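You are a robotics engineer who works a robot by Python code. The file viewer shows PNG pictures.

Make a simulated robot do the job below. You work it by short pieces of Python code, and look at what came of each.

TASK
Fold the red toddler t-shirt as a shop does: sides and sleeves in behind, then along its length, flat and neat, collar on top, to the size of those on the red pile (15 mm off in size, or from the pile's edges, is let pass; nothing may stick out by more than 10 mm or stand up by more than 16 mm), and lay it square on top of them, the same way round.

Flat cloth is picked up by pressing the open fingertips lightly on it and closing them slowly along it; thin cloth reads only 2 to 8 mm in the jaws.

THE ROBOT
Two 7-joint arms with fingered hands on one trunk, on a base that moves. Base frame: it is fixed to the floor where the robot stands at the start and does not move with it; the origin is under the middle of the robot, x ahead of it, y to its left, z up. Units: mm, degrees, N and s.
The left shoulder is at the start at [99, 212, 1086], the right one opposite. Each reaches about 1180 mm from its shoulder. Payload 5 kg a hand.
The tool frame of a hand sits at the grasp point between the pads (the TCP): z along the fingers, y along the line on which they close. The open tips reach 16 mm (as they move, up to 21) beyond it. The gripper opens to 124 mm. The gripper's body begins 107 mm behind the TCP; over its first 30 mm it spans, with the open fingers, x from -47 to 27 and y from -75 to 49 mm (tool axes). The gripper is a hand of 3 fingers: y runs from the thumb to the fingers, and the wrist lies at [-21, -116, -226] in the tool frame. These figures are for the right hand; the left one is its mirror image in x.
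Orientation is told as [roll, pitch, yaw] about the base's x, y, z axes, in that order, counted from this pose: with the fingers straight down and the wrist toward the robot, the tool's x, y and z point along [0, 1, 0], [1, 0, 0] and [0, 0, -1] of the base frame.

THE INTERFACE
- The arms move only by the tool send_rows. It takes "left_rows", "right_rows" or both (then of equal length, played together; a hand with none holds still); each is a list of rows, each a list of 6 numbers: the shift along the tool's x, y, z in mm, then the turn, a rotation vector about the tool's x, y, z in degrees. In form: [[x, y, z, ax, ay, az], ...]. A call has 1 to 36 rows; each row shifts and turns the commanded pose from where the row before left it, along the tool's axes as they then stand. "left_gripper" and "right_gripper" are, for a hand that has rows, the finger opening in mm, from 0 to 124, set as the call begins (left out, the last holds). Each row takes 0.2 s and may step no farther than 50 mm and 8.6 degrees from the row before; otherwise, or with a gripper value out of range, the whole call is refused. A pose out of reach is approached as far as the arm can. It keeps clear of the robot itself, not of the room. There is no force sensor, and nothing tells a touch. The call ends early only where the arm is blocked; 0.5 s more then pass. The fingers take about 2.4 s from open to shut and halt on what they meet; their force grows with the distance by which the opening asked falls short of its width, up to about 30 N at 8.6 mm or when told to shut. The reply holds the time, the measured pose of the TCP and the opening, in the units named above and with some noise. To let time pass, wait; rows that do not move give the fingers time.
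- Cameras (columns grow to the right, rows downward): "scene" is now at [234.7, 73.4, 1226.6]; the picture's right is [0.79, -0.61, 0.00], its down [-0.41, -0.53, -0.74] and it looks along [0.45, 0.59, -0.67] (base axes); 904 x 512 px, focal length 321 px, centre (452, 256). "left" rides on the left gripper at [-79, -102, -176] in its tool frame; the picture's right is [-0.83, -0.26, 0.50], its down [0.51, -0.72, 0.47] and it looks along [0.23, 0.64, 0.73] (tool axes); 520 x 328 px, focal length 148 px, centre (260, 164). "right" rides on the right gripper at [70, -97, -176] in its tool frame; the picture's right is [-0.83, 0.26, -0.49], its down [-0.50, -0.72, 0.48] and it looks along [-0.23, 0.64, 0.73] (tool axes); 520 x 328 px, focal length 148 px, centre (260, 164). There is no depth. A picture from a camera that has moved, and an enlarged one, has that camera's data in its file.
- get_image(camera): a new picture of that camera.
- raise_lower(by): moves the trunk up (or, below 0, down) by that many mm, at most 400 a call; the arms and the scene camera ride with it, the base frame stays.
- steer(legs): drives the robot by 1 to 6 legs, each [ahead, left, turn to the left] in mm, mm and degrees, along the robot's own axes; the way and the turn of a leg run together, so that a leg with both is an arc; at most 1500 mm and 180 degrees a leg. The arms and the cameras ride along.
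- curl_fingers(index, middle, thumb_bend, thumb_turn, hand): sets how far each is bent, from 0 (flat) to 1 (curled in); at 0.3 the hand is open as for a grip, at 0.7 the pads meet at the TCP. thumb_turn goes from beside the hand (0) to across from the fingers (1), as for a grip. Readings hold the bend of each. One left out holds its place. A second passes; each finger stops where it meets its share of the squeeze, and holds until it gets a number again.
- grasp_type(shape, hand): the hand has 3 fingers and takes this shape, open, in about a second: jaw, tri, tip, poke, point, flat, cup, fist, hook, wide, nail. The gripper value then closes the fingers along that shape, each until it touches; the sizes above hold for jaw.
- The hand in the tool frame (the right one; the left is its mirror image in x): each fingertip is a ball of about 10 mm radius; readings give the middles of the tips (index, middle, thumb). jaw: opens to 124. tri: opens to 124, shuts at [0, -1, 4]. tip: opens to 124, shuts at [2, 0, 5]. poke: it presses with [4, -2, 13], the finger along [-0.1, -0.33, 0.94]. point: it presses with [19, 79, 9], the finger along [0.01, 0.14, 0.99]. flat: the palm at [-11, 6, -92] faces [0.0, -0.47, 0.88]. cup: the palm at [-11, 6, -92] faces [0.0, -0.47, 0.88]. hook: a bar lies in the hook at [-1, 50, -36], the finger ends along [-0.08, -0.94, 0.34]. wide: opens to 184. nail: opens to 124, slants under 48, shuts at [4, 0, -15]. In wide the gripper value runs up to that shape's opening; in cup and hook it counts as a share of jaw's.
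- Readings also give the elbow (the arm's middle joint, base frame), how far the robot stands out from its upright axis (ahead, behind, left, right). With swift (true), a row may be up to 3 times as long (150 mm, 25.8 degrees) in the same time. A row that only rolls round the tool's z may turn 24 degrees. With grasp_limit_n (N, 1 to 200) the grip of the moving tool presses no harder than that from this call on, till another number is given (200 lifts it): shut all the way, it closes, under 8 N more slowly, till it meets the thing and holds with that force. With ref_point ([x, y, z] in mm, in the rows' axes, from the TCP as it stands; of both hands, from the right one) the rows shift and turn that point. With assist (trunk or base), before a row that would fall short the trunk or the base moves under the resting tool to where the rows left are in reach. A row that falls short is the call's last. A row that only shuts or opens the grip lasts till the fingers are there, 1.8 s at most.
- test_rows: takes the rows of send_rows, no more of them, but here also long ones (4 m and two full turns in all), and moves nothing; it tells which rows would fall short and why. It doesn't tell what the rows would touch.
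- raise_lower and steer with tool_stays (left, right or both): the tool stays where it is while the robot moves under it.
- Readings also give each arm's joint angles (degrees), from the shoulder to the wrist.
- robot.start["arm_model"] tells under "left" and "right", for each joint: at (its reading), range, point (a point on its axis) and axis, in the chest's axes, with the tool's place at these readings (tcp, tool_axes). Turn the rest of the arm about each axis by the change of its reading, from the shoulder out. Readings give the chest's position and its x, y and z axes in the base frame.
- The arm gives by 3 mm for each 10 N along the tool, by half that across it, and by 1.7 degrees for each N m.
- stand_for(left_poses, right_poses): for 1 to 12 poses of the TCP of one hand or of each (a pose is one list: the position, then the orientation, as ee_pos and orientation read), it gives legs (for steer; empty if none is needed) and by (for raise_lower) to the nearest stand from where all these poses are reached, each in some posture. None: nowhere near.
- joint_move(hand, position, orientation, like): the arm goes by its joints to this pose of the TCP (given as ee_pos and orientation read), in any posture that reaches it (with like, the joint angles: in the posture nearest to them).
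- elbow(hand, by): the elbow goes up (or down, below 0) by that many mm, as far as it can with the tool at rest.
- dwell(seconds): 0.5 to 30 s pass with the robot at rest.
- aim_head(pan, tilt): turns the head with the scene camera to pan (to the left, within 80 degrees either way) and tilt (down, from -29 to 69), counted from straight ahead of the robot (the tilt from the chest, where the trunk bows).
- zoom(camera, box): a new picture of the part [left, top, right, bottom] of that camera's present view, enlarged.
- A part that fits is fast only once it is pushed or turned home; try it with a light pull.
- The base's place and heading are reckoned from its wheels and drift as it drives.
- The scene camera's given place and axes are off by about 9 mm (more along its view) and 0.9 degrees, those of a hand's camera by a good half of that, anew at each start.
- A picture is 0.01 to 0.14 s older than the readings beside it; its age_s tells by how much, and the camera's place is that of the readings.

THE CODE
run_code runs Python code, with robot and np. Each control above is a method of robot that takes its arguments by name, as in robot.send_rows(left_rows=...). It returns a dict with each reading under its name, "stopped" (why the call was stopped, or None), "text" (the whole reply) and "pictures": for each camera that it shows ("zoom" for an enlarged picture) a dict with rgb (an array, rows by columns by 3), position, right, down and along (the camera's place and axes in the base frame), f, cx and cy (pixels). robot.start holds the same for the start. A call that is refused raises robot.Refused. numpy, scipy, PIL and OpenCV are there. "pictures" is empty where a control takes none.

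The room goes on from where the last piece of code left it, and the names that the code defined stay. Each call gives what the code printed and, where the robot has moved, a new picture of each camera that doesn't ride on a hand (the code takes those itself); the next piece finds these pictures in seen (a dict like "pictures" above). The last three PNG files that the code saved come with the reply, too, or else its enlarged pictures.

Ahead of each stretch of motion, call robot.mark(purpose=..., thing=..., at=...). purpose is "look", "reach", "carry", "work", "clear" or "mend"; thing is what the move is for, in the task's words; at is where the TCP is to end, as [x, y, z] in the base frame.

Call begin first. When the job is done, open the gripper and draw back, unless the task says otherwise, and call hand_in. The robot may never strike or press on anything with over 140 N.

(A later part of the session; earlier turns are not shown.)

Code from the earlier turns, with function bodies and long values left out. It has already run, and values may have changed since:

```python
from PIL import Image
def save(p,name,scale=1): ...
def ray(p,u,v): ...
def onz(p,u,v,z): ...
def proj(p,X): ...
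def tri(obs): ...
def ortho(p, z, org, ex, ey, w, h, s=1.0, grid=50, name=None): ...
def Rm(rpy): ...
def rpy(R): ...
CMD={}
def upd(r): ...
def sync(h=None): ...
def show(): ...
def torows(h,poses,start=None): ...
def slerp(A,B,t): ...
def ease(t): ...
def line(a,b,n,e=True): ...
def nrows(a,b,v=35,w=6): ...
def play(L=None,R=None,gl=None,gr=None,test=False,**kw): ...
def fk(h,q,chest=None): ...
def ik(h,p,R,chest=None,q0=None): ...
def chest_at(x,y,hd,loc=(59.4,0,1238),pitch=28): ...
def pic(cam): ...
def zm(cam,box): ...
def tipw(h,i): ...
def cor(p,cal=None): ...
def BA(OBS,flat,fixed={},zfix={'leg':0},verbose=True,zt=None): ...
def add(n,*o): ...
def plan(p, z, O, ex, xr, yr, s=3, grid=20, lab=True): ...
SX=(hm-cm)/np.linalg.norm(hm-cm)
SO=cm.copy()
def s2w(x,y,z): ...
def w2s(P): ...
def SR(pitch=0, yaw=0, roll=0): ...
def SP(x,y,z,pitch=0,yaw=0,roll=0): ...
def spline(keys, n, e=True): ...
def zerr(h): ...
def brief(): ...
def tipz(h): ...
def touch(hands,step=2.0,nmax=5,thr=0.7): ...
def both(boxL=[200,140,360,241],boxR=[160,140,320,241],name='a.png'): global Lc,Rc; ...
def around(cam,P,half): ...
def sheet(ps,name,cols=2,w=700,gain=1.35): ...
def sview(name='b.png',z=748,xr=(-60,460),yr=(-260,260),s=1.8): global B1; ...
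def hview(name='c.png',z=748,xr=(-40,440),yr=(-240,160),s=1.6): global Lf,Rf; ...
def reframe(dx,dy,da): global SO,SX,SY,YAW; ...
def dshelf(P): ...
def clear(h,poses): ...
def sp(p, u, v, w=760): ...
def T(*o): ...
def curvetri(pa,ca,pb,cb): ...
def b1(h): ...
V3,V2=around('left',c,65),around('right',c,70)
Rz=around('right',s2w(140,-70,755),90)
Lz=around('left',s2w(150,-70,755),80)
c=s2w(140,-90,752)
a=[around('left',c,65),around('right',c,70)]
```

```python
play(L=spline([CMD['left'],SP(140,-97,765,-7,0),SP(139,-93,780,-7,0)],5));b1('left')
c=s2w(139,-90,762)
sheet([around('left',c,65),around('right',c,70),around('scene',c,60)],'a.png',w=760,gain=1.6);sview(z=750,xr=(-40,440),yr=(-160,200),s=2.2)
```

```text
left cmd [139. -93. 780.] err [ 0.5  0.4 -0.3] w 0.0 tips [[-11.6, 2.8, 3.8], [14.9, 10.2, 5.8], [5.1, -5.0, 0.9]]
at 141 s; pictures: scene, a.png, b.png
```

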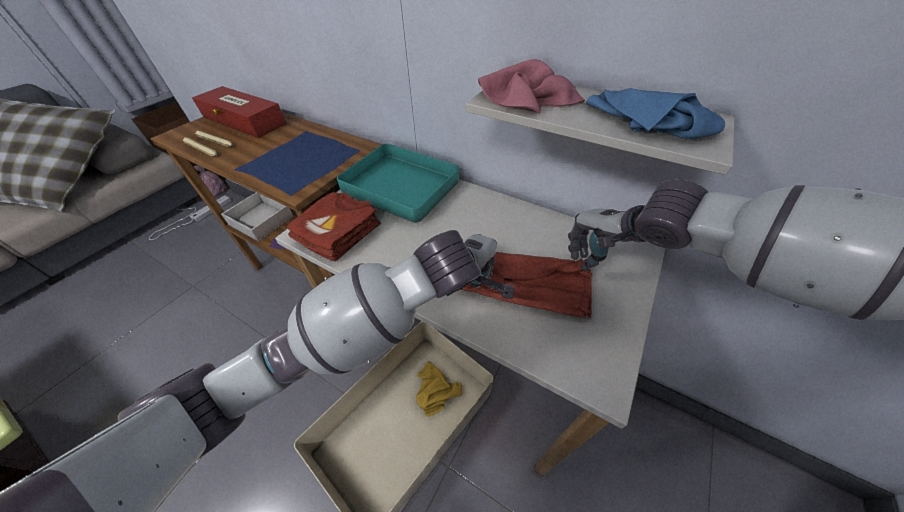

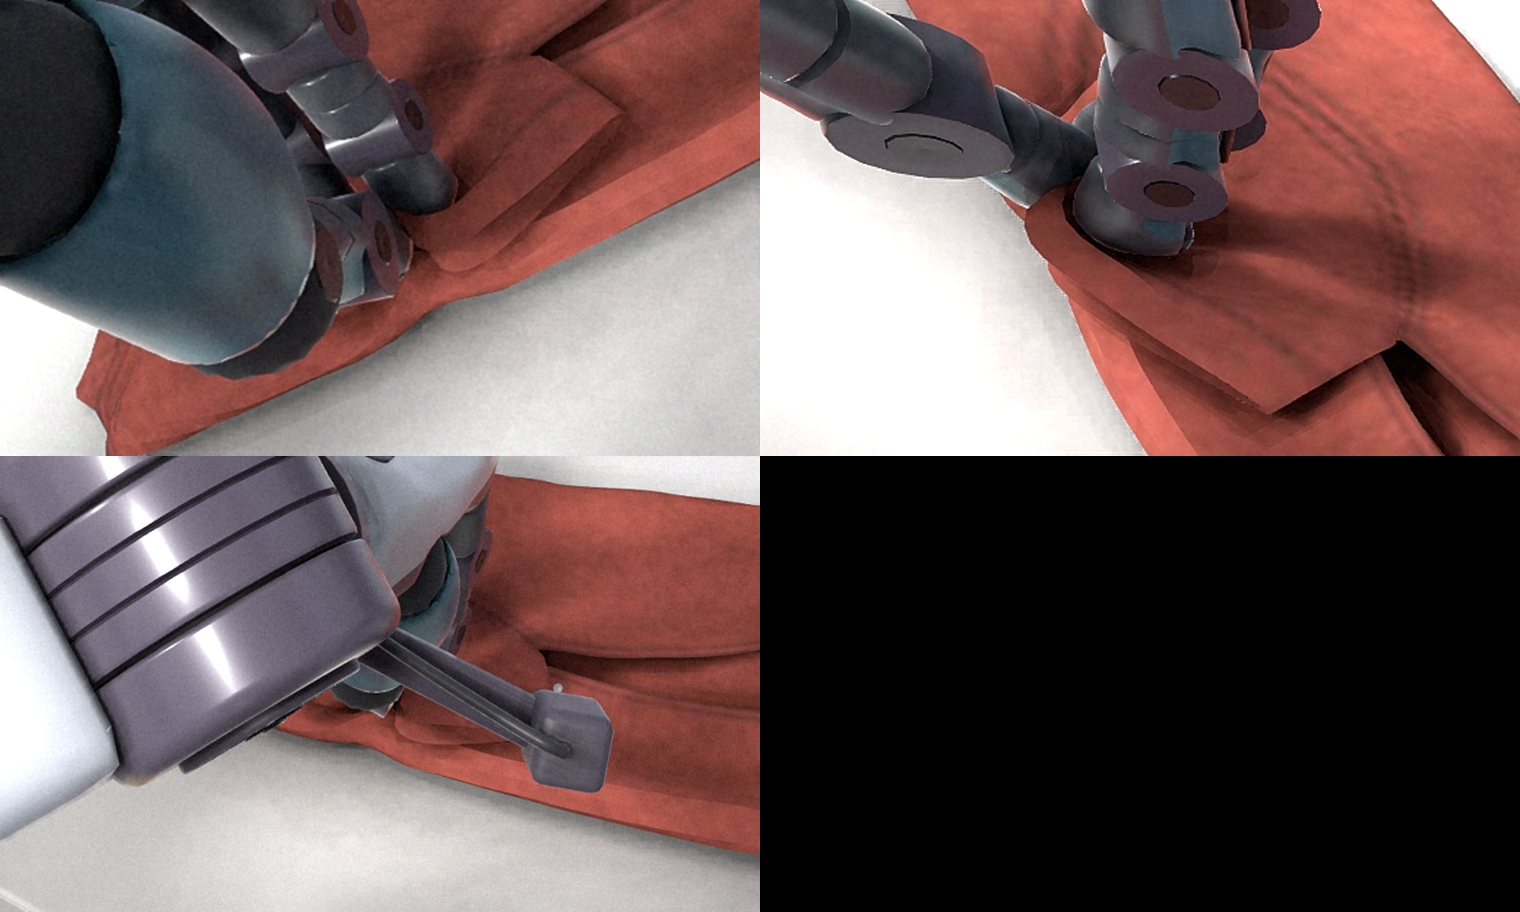

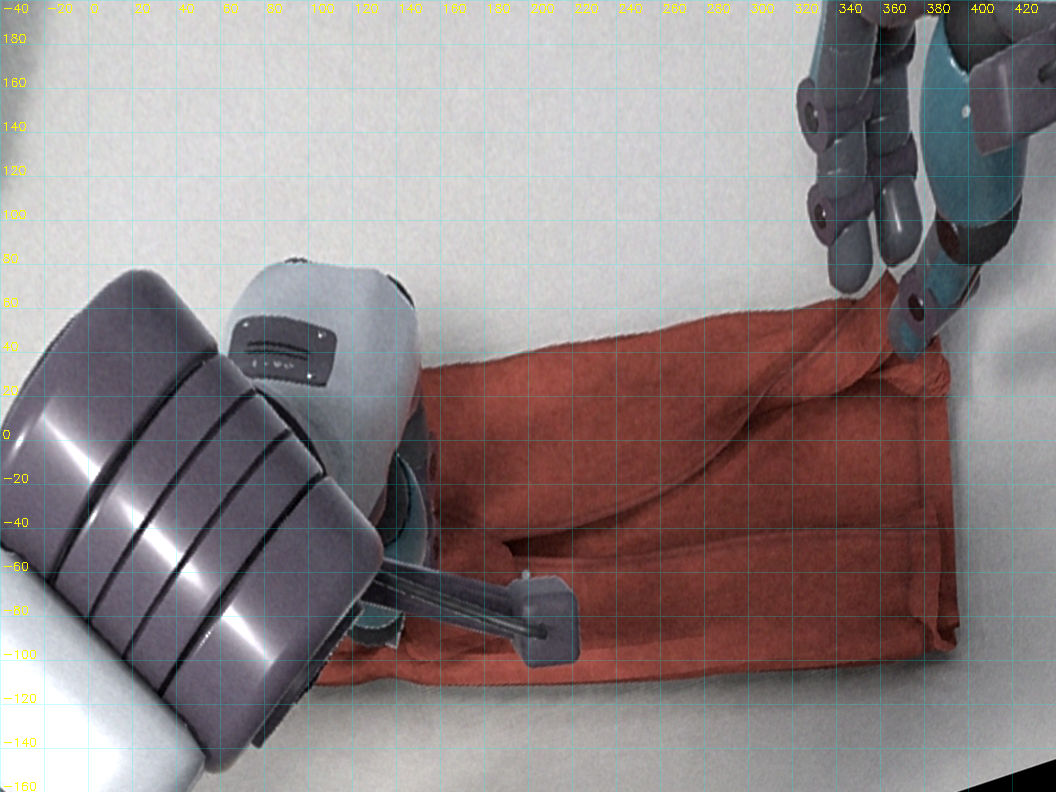

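```python
robot.mark(purpose='mend',thing='far fold of the red toddler t-shirt',at=s2w(122,-55,832).round().tolist())
play(L=spline([CMD['left'],SP(133,-80,805,-7,0),SP(122,-55,832,-7,0)],7));b1('left')
c=s2w(125,-55,785)
sheet([around('left',c,110),around('right',c,110)],'a.png',w=760,gain=1.6);sview(z=750,xr=(-40,440),yr=(-160,200),s=2.2)
```

```text
left cmd [122. -55. 832.] err [0.1 0.4 0. ] w 0.0 tips [[-11.0, 2.7, 3.5], [14.9, 10.2, 5.8], [5.1, -5.0, 0.9]]
at 142 s; pictures: scene, a.png, b.png
```

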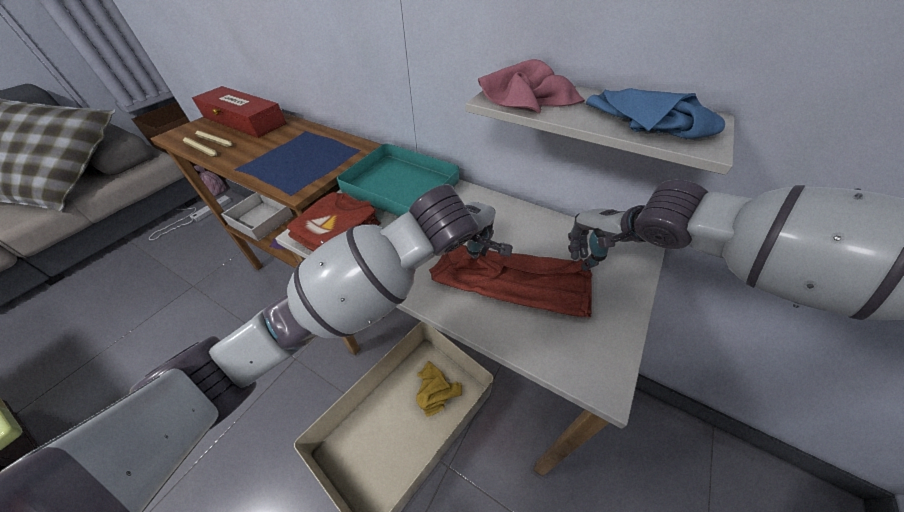

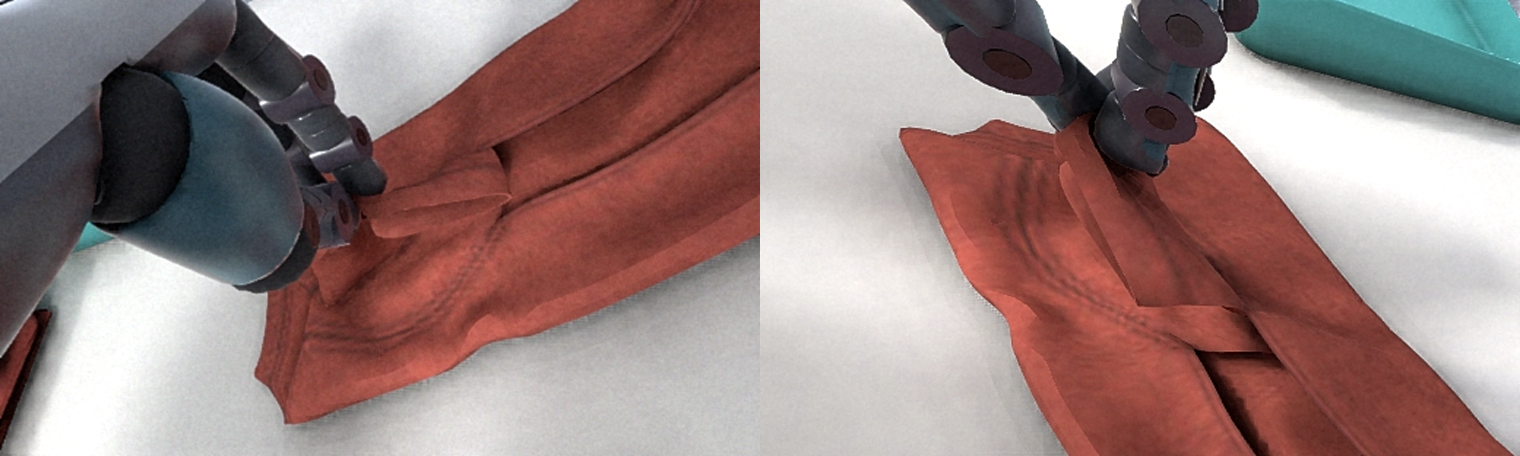

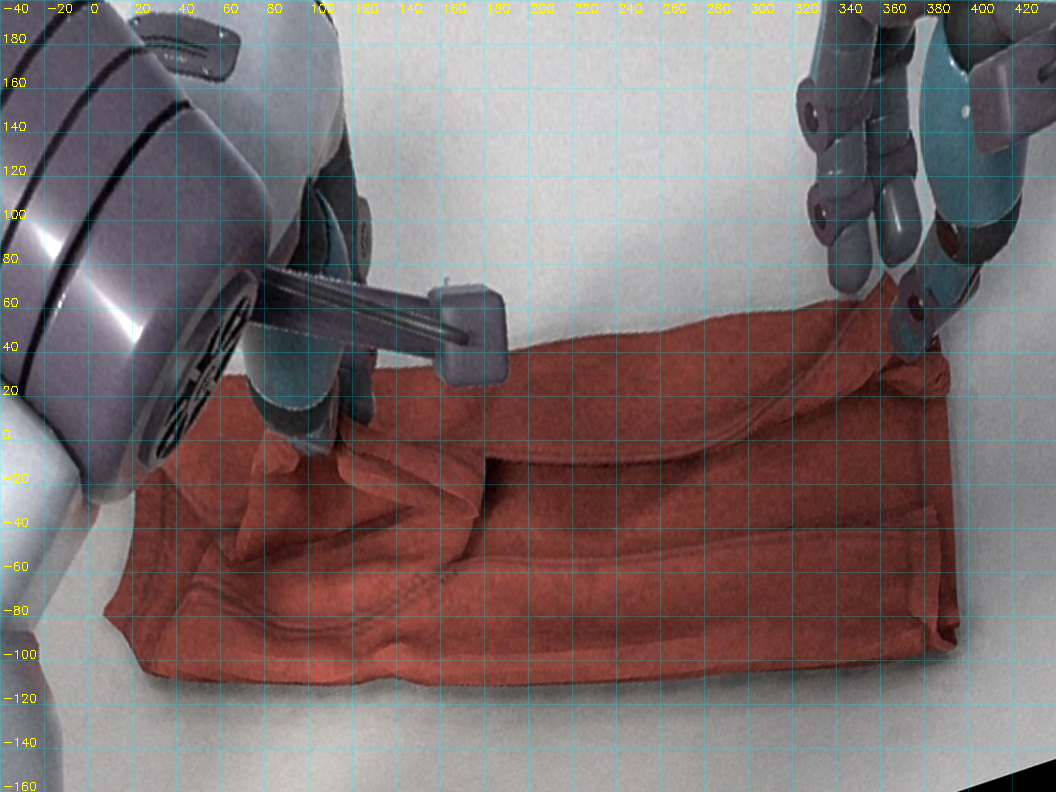

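```python
reframe(5,-31,1.7);print(w2s(CMD['left'][0]),w2s(CMD['right'][0]))
PL=spline([CMD['left'],SP(112,25,864,-12,0),SP(104,80,876,-15,0)],10);print(clear('left',PL))
robot.mark(purpose='mend',thing='far fold of the red toddler t-shirt',at=PL[-1][0].round().tolist())
play(L=PL);b1('left')
c=s2w(125,50,795)
sheet([around('left',s2w(150,30,760),130),around('right',c,120)],'a.png',w=760,gain=1.6);sview(z=750,xr=(-40,440),yr=(-130,200),s=2.2)
```

```text
[116.2 -27.5 832. ] [346.4  40.7 805. ]
(148, 41)
left cmd [104.  80. 876.] err [ 0.   0.7 -0.7] w 0.0 tips [[-11.0, 2.7, 3.5], [14.9, 10.2, 5.8], [5.1, -5.0, 0.9]]
at 145 s; pictures: scene, a.png, b.png
```

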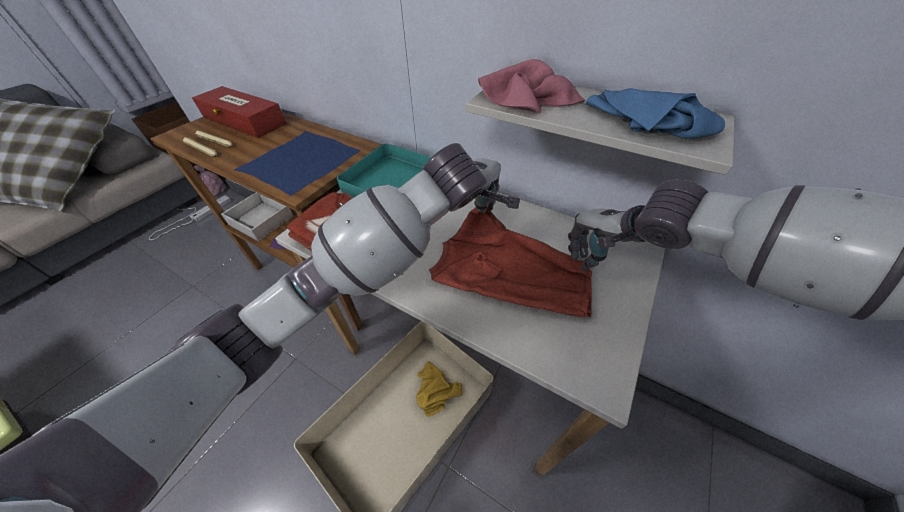

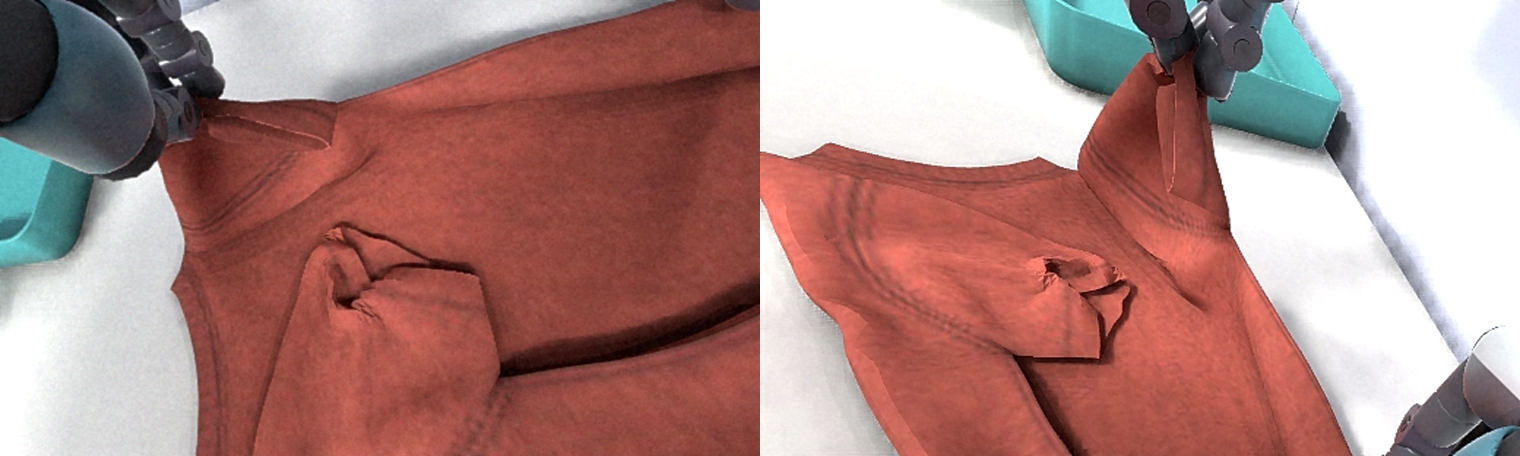

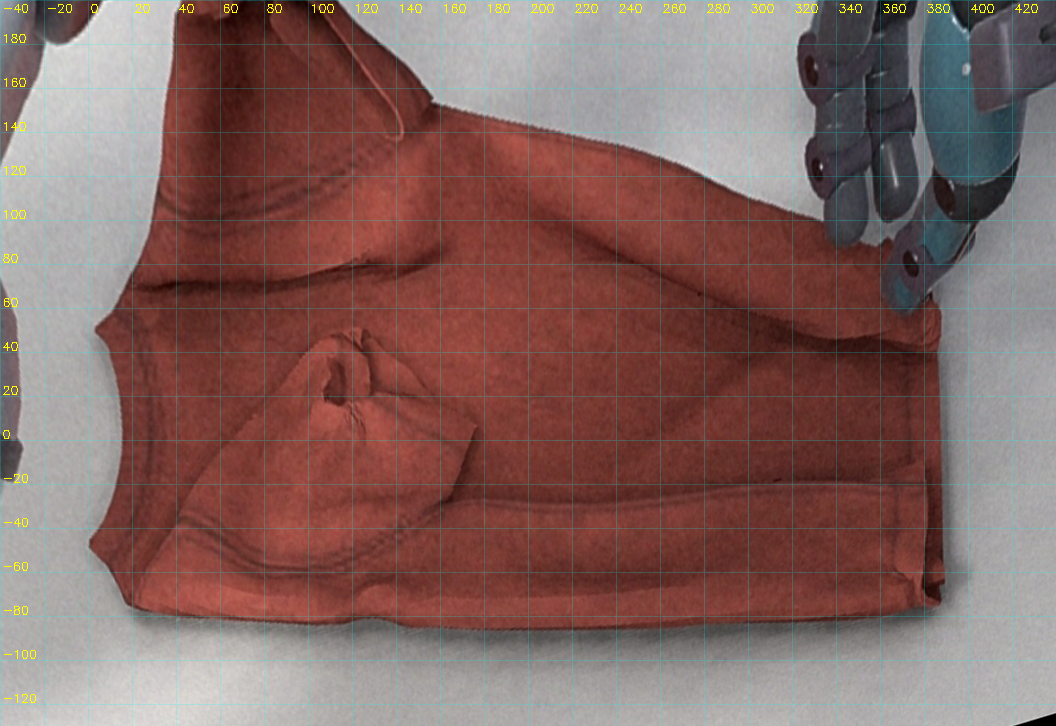

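```python
c=s2w(345,72,762)
V1,V2,V3=around('scene',c,50),around('right',c,70),around('left',c,50)
sheet([V1,V2,V3,around('right',s2w(260,85,765),80)],'a.png',w=760,gain=1.7)
for p in (V1,V2,V3): print(w2s(cor(p)['position']))
```

```text
[ 218.7 -513.1 1366.9]
[340.4 -86.9 989.5]
[ 188.   -62.6 1014.6]
at 145 s; pictures: a.png
```

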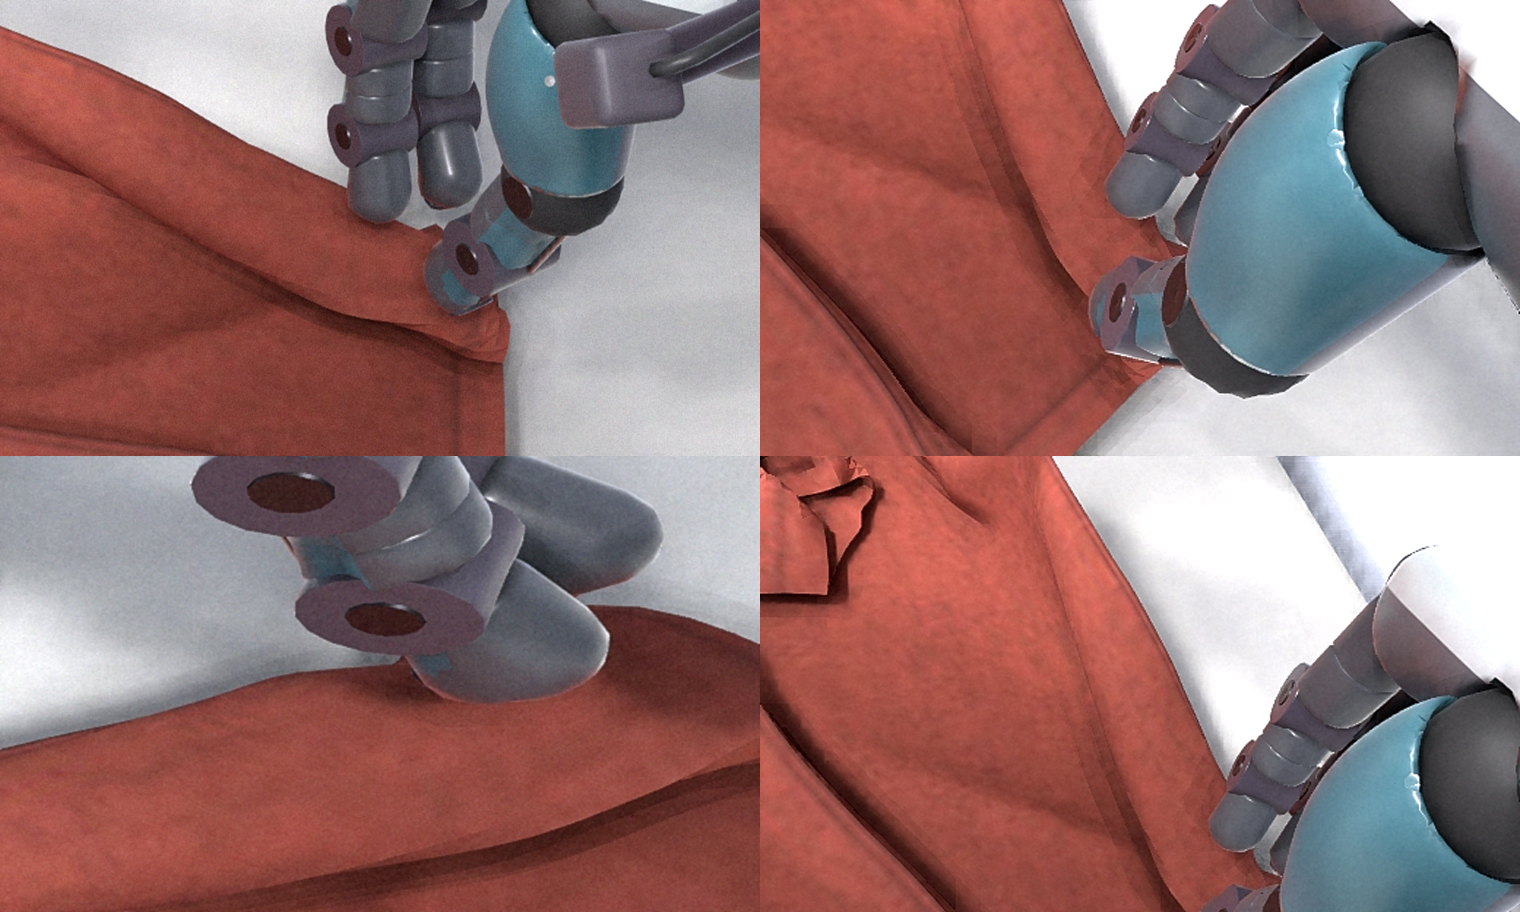

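```python
PR=spline([CMD['right'],SP(315,75,815,0,15),SP(278,95,812,0,5)],8);print(clear('right',PR))
t=play(R=PR,test=True)
if 'fall short' not in t['text']:
    robot.mark(purpose='reach',thing='far side edge of the red toddler t-shirt',at=PR[-1][0].round().tolist())
    play(R=PR,gr=40);b1('right')
    Rz=around('right',s2w(255,90,765),120);Lz=around('left',s2w(290,80,765),90);B1=zm('scene',[460,200,620,290])
    Image.fromarray(np.vstack([plan(p,765,SO,SX,(140,420),(20,160),3.4) for p in (B1,Rz,Lz)])).save('b.png')
    sheet([Rz,Lz],'a.png',w=760,gain=1.6)
    for p in (B1,Rz,Lz): print(w2s(cor(p)['position']))
```

```text
(30, 64)
every row is in reach
right fingertips at the last pose, as now bent (base frame): [[878.0, 535.0, 807.0], [894.0, 516.0, 807.0], [856.0, 506.0, 808.0]]
right cmd [278.  95. 812.] err [ 0.7 -1.1  0.4] w 38.8 tips [[9.2, 30.3, 4.7], [-16.6, 29.7, 4.3], [-0.2, -30.5, 4.1]]
[ 218.8 -513.1 1366.9]
[217.6 -16.7 996.3]
[ 187.4  -62.8 1015.8]
at 147 s; pictures: scene, b.png, a.png
```

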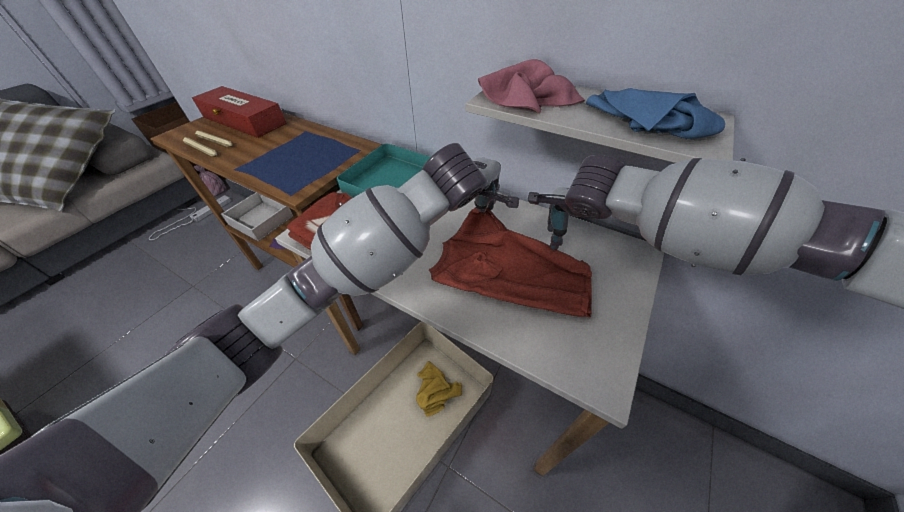

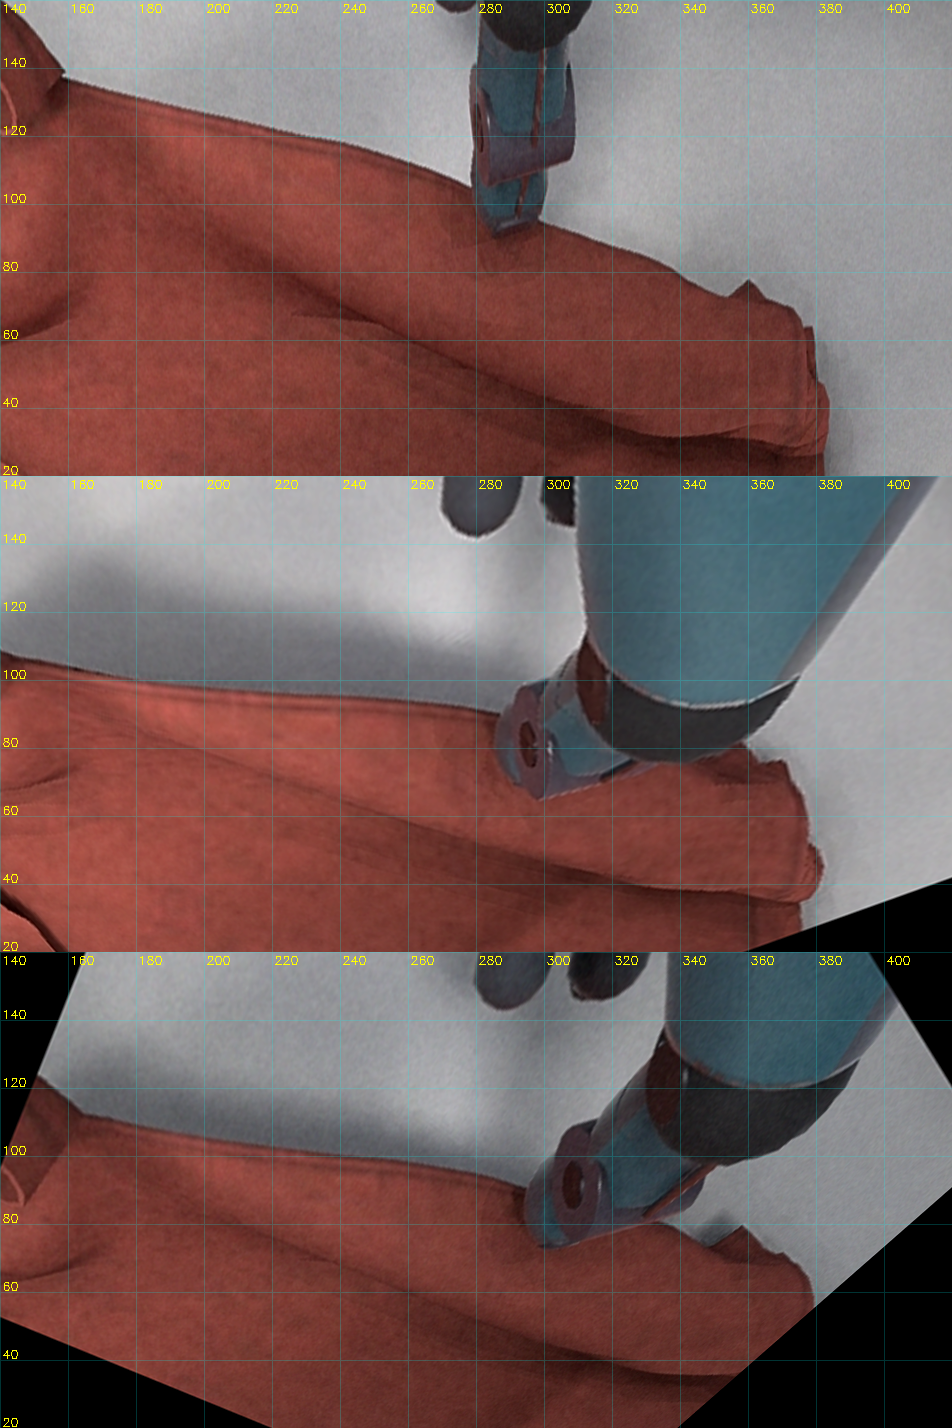

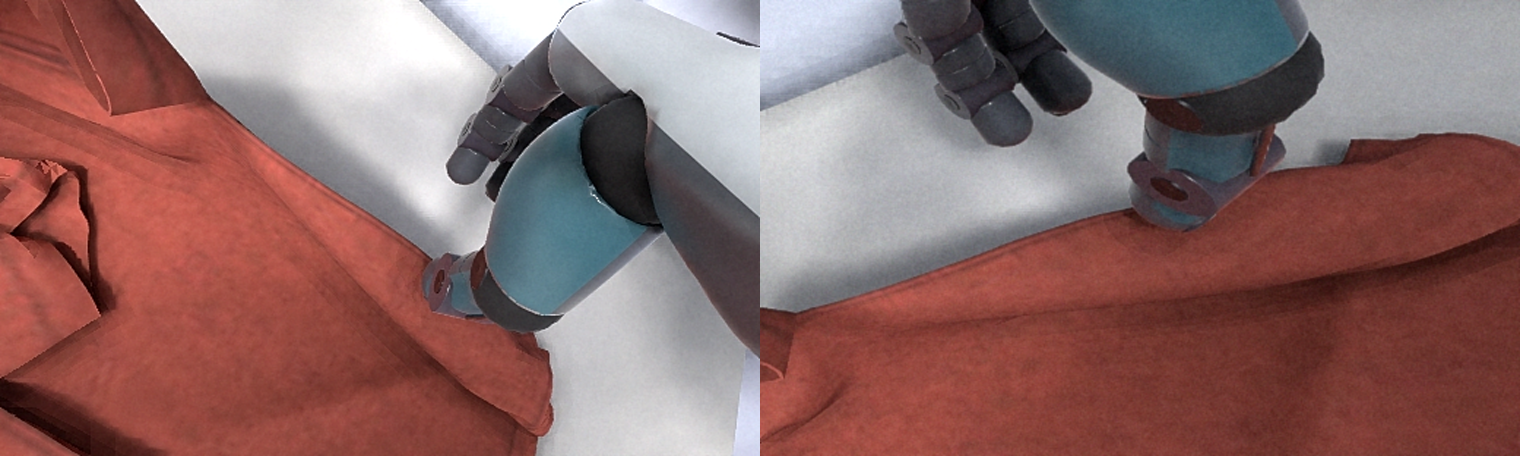

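```python
robot.mark(purpose='reach',thing='far side edge of the red toddler t-shirt',at=s2w(282,74,775).round().tolist())
play(R=spline([CMD['right'],SP(281,80,798,0,3),SP(282,76,775,0,0)],6));b1('right')
c=s2w(285,75,770);a=[around('right',c,80),around('left',c,70)]
play(R=line(CMD['right'],SP(282,72,775,0,0),4,False),gr=0);b1('right')
sheet(a+[around('right',c,80),around('left',c,70)],'a.png',w=760,gain=1.6)
```

```text
right cmd [282.  76. 775.] err [ 0.5 -0.6  0.2] w 38.8 tips [[9.2, 30.3, 4.7], [-16.6, 29.7, 4.3], [-0.2, -30.5, 4.1]]
right cmd [282.  72. 775.] err [ 1.  -1.   0.8] w 0.0 tips [[9.2, 8.2, 5.4], [-16.4, 5.1, 5.8], [0.5, -12.4, 5.6]]
at 151 s; pictures: scene, a.png
```

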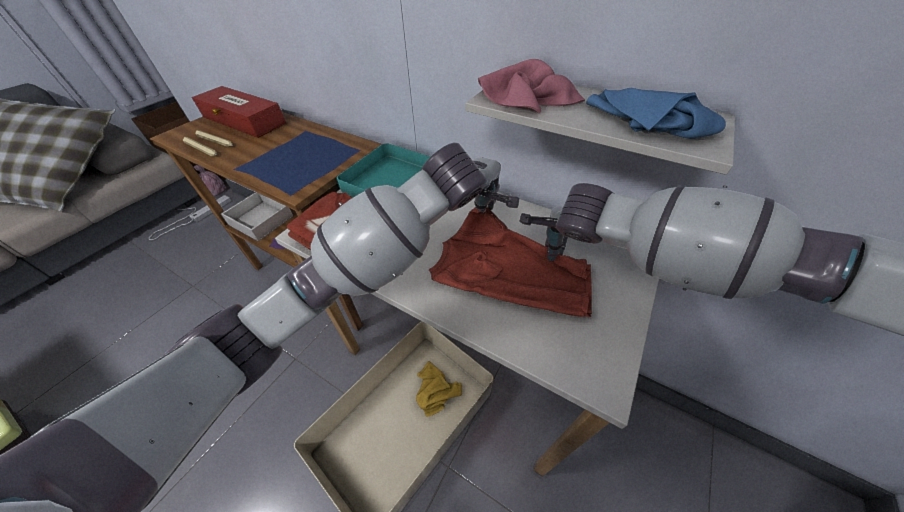

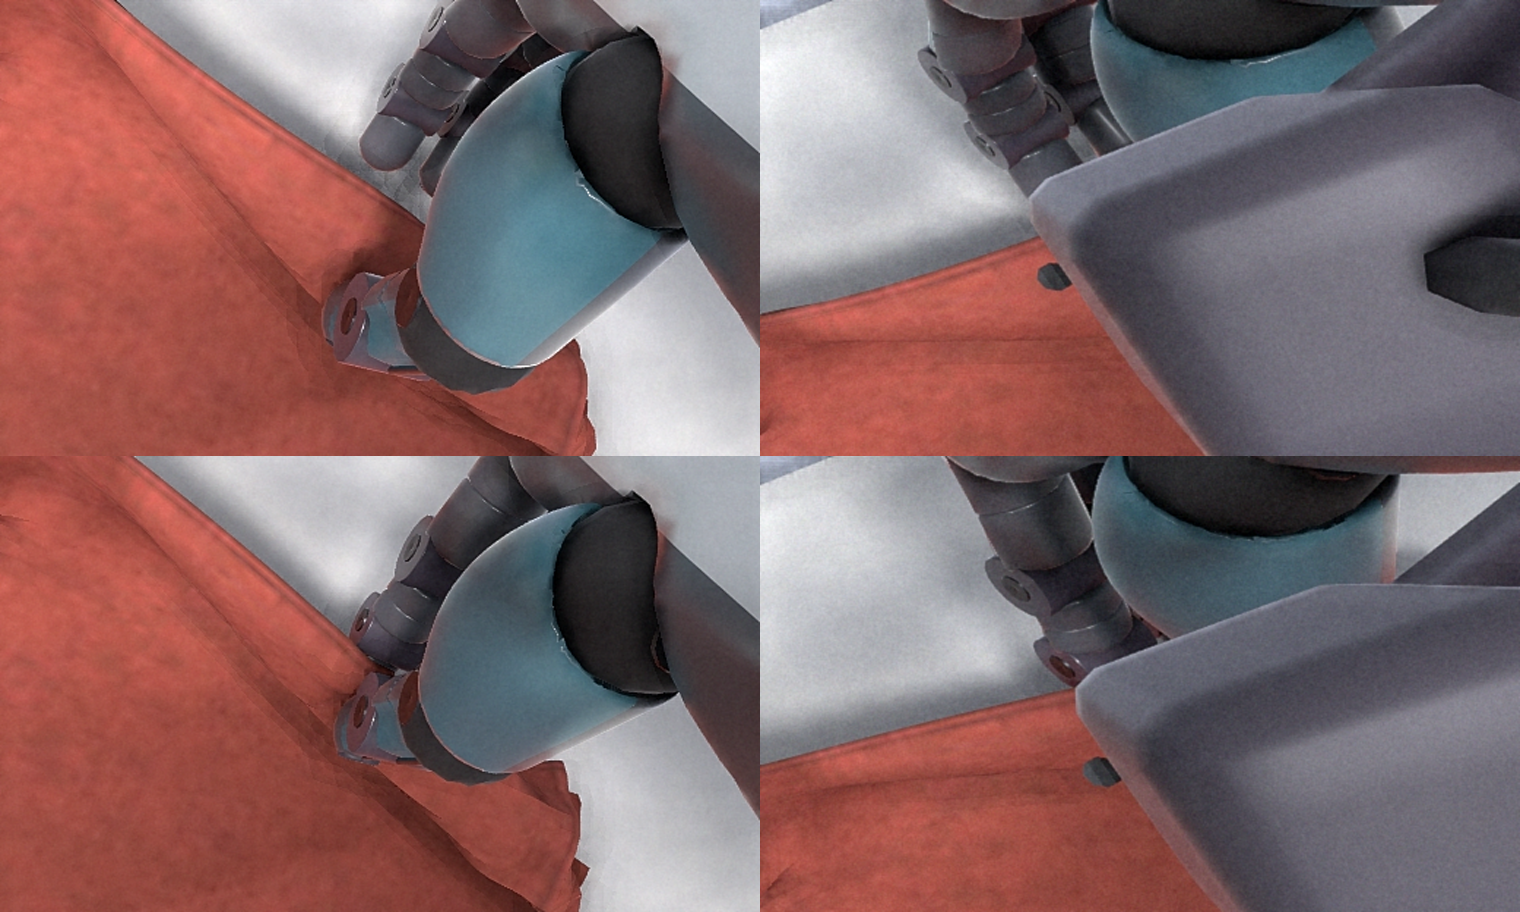

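```python
def camd(PL,PR):
    a=np.array([p+R@np.array([-79,-102,-176]) for p,R in PL]);b=np.array([p+R@np.array([70,-97,-176]) for p,R in PR])
    return np.linalg.norm(a-b,axis=1).round()
PL=spline([CMD['left'],SP(104,55,876,-18,-6),SP(103,10,853,-22,-8),SP(102,-25,815,-25,-8),SP(102,-40,785,-25,-8)],16)
PR=spline([CMD['right'],SP(283,80,792,-3,3),SP(284,70,796,-10,6),SP(285,52,786,-20,8),SP(285,44,775,-25,8)],16)
print(camd(PL,PR))
t=play(PL,PR,test=True)
if 'fall short' not in t['text'] and camd(PL,PR).min()>55:
    robot.mark(purpose='work',thing='fold the far side of the red toddler t-shirt',at=PL[-1][0].round().tolist())
    play(PL,PR);brief();sview(z=750,xr=(-40,440),yr=(-130,200),s=2.2)
    sheet([around('right',s2w(290,40,760),130),around('left',s2w(290,40,760),90),around('left',s2w(125,-10,765),80),around('right',s2w(130,0,765),110)],'a.png',w=760,gain=1.6)
```

```text
[ 86.  90.  98. 106. 110. 114. 117. 120. 122. 124. 125. 125. 124. 123.
 122. 121.]
every row is in reach
left fingertips at the last pose, as now bent (base frame): [[668.0, 577.0, 782.0], [663.0, 604.0, 784.0], [654.0, 588.0, 782.0]]
right fingertips at the last pose, as now bent (base frame): [[833.0, 496.0, 773.0], [847.0, 474.0, 773.0], [828.0, 479.0, 767.0]]
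left cmd [102. -40. 785.] err [0.3 1.1 0. ] ori [-0.1 -0.1  0.2] w 0.0 tips [[-10.7, 2.5, 3.2], [14.9, 10.2, 5.8], [5.1, -5.0, 0.9]]
right cmd [285.  44. 775.] err [ 0.7 -1.1  0.2] ori [-0.2  0.2 -0. ] w 0.0 tips [[7.5, 7.7, 6.5], [-15.9, 4.0, 4.7], [-0.1, -9.2, 4.5]]
at 155 s; pictures: scene, b.png, a.png
```

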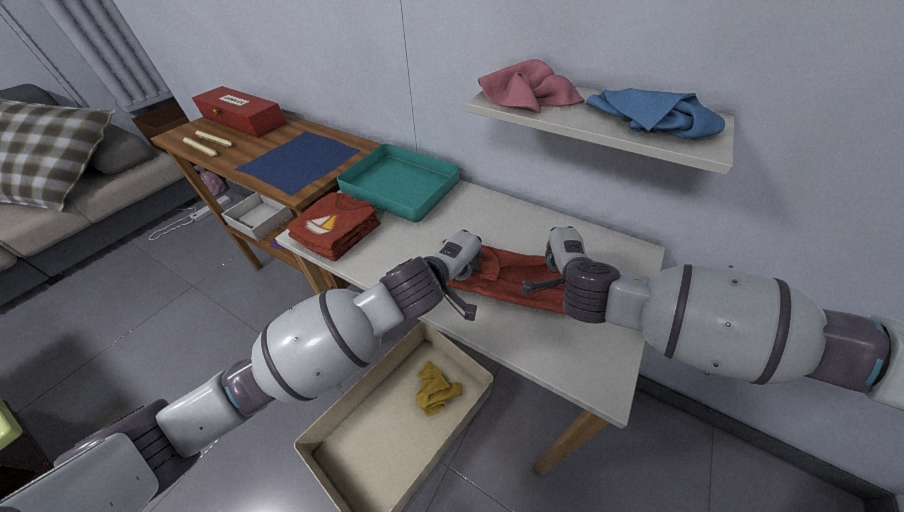

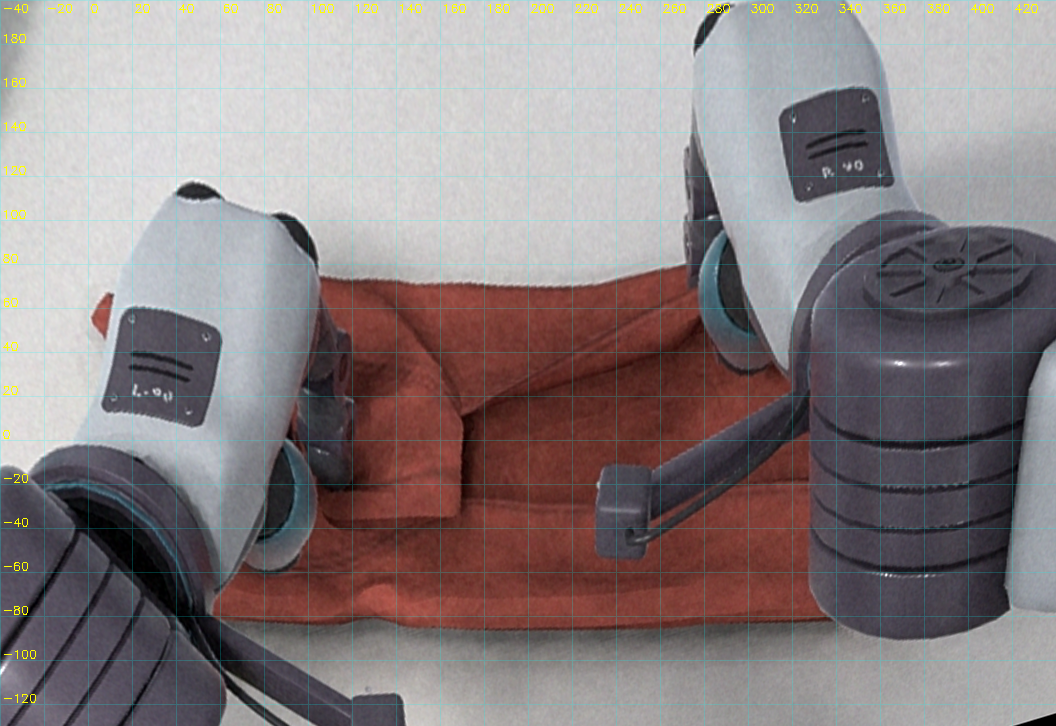

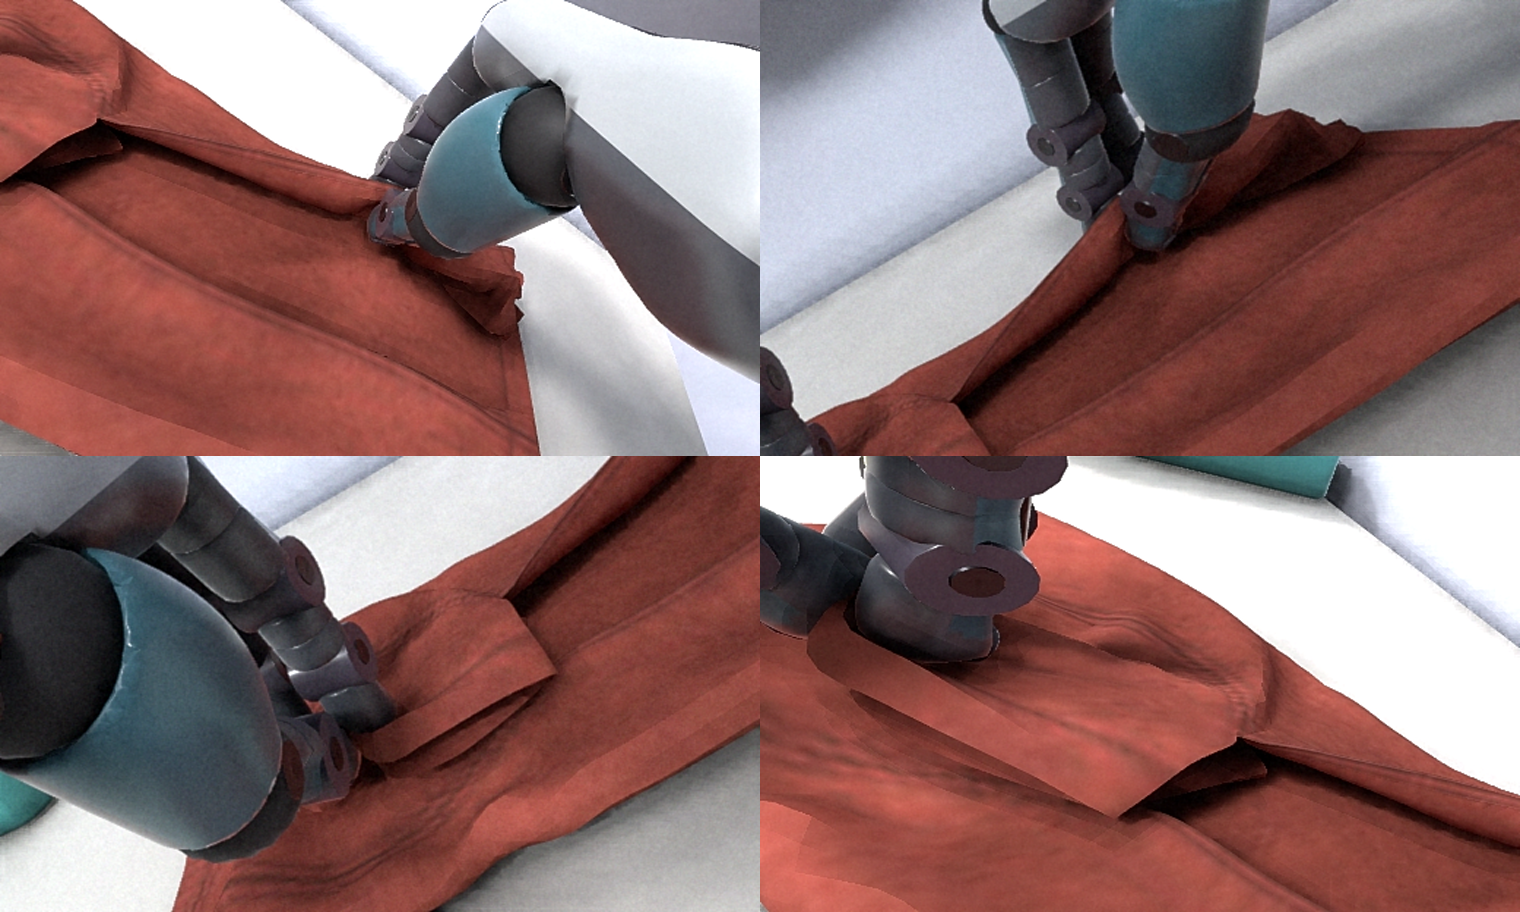

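```python
up=(SP(114,22,850,-22,-6),SP(285,68,792,-14,8))
PL=spline([CMD['left'],SP(108,-14,820,-24,-8),up[0]],7)+spline([up[0],SP(118,-14,818,-24,-2),SP(120,-36,780,-25,0)],9)
PR=line(CMD['right'],up[1],7)+spline([up[1],SP(285,53,784,-20,8),SP(285,47,772,-25,8)],9)
print(camd(PL,PR).min())
robot.mark(purpose='work',thing='set the far fold of the red toddler t-shirt',at=PL[-1][0].round().tolist())
play(PL,PR);brief();sview(z=750,xr=(-40,440),yr=(-130,200),s=2.2)
sheet([around('right',s2w(290,40,760),130),around('left',s2w(290,40,760),90),around('left',s2w(125,-10,765),80),around('right',s2w(130,0,765),110)],'a.png',w=760,gain=1.6)
```

```text
89.0
left cmd [120. -36. 780.] err [ 0.7  0.1 -0.7] ori [ 0.1  0.2 -0.2] w 0.0 tips [[-10.7, 2.5, 3.2], [14.9, 10.2, 5.8], [5.1, -5.0, 0.9]]
right cmd [285.  47. 772.] err [ 1.1 -1.7  0.3] ori [ 0.  -0.  -0.1] w 0.0 tips [[7.5, 7.7, 6.5], [-15.9, 4.0, 4.7], [-0.1, -9.2, 4.5]]
at 159 s; pictures: scene, b.png, a.png
```

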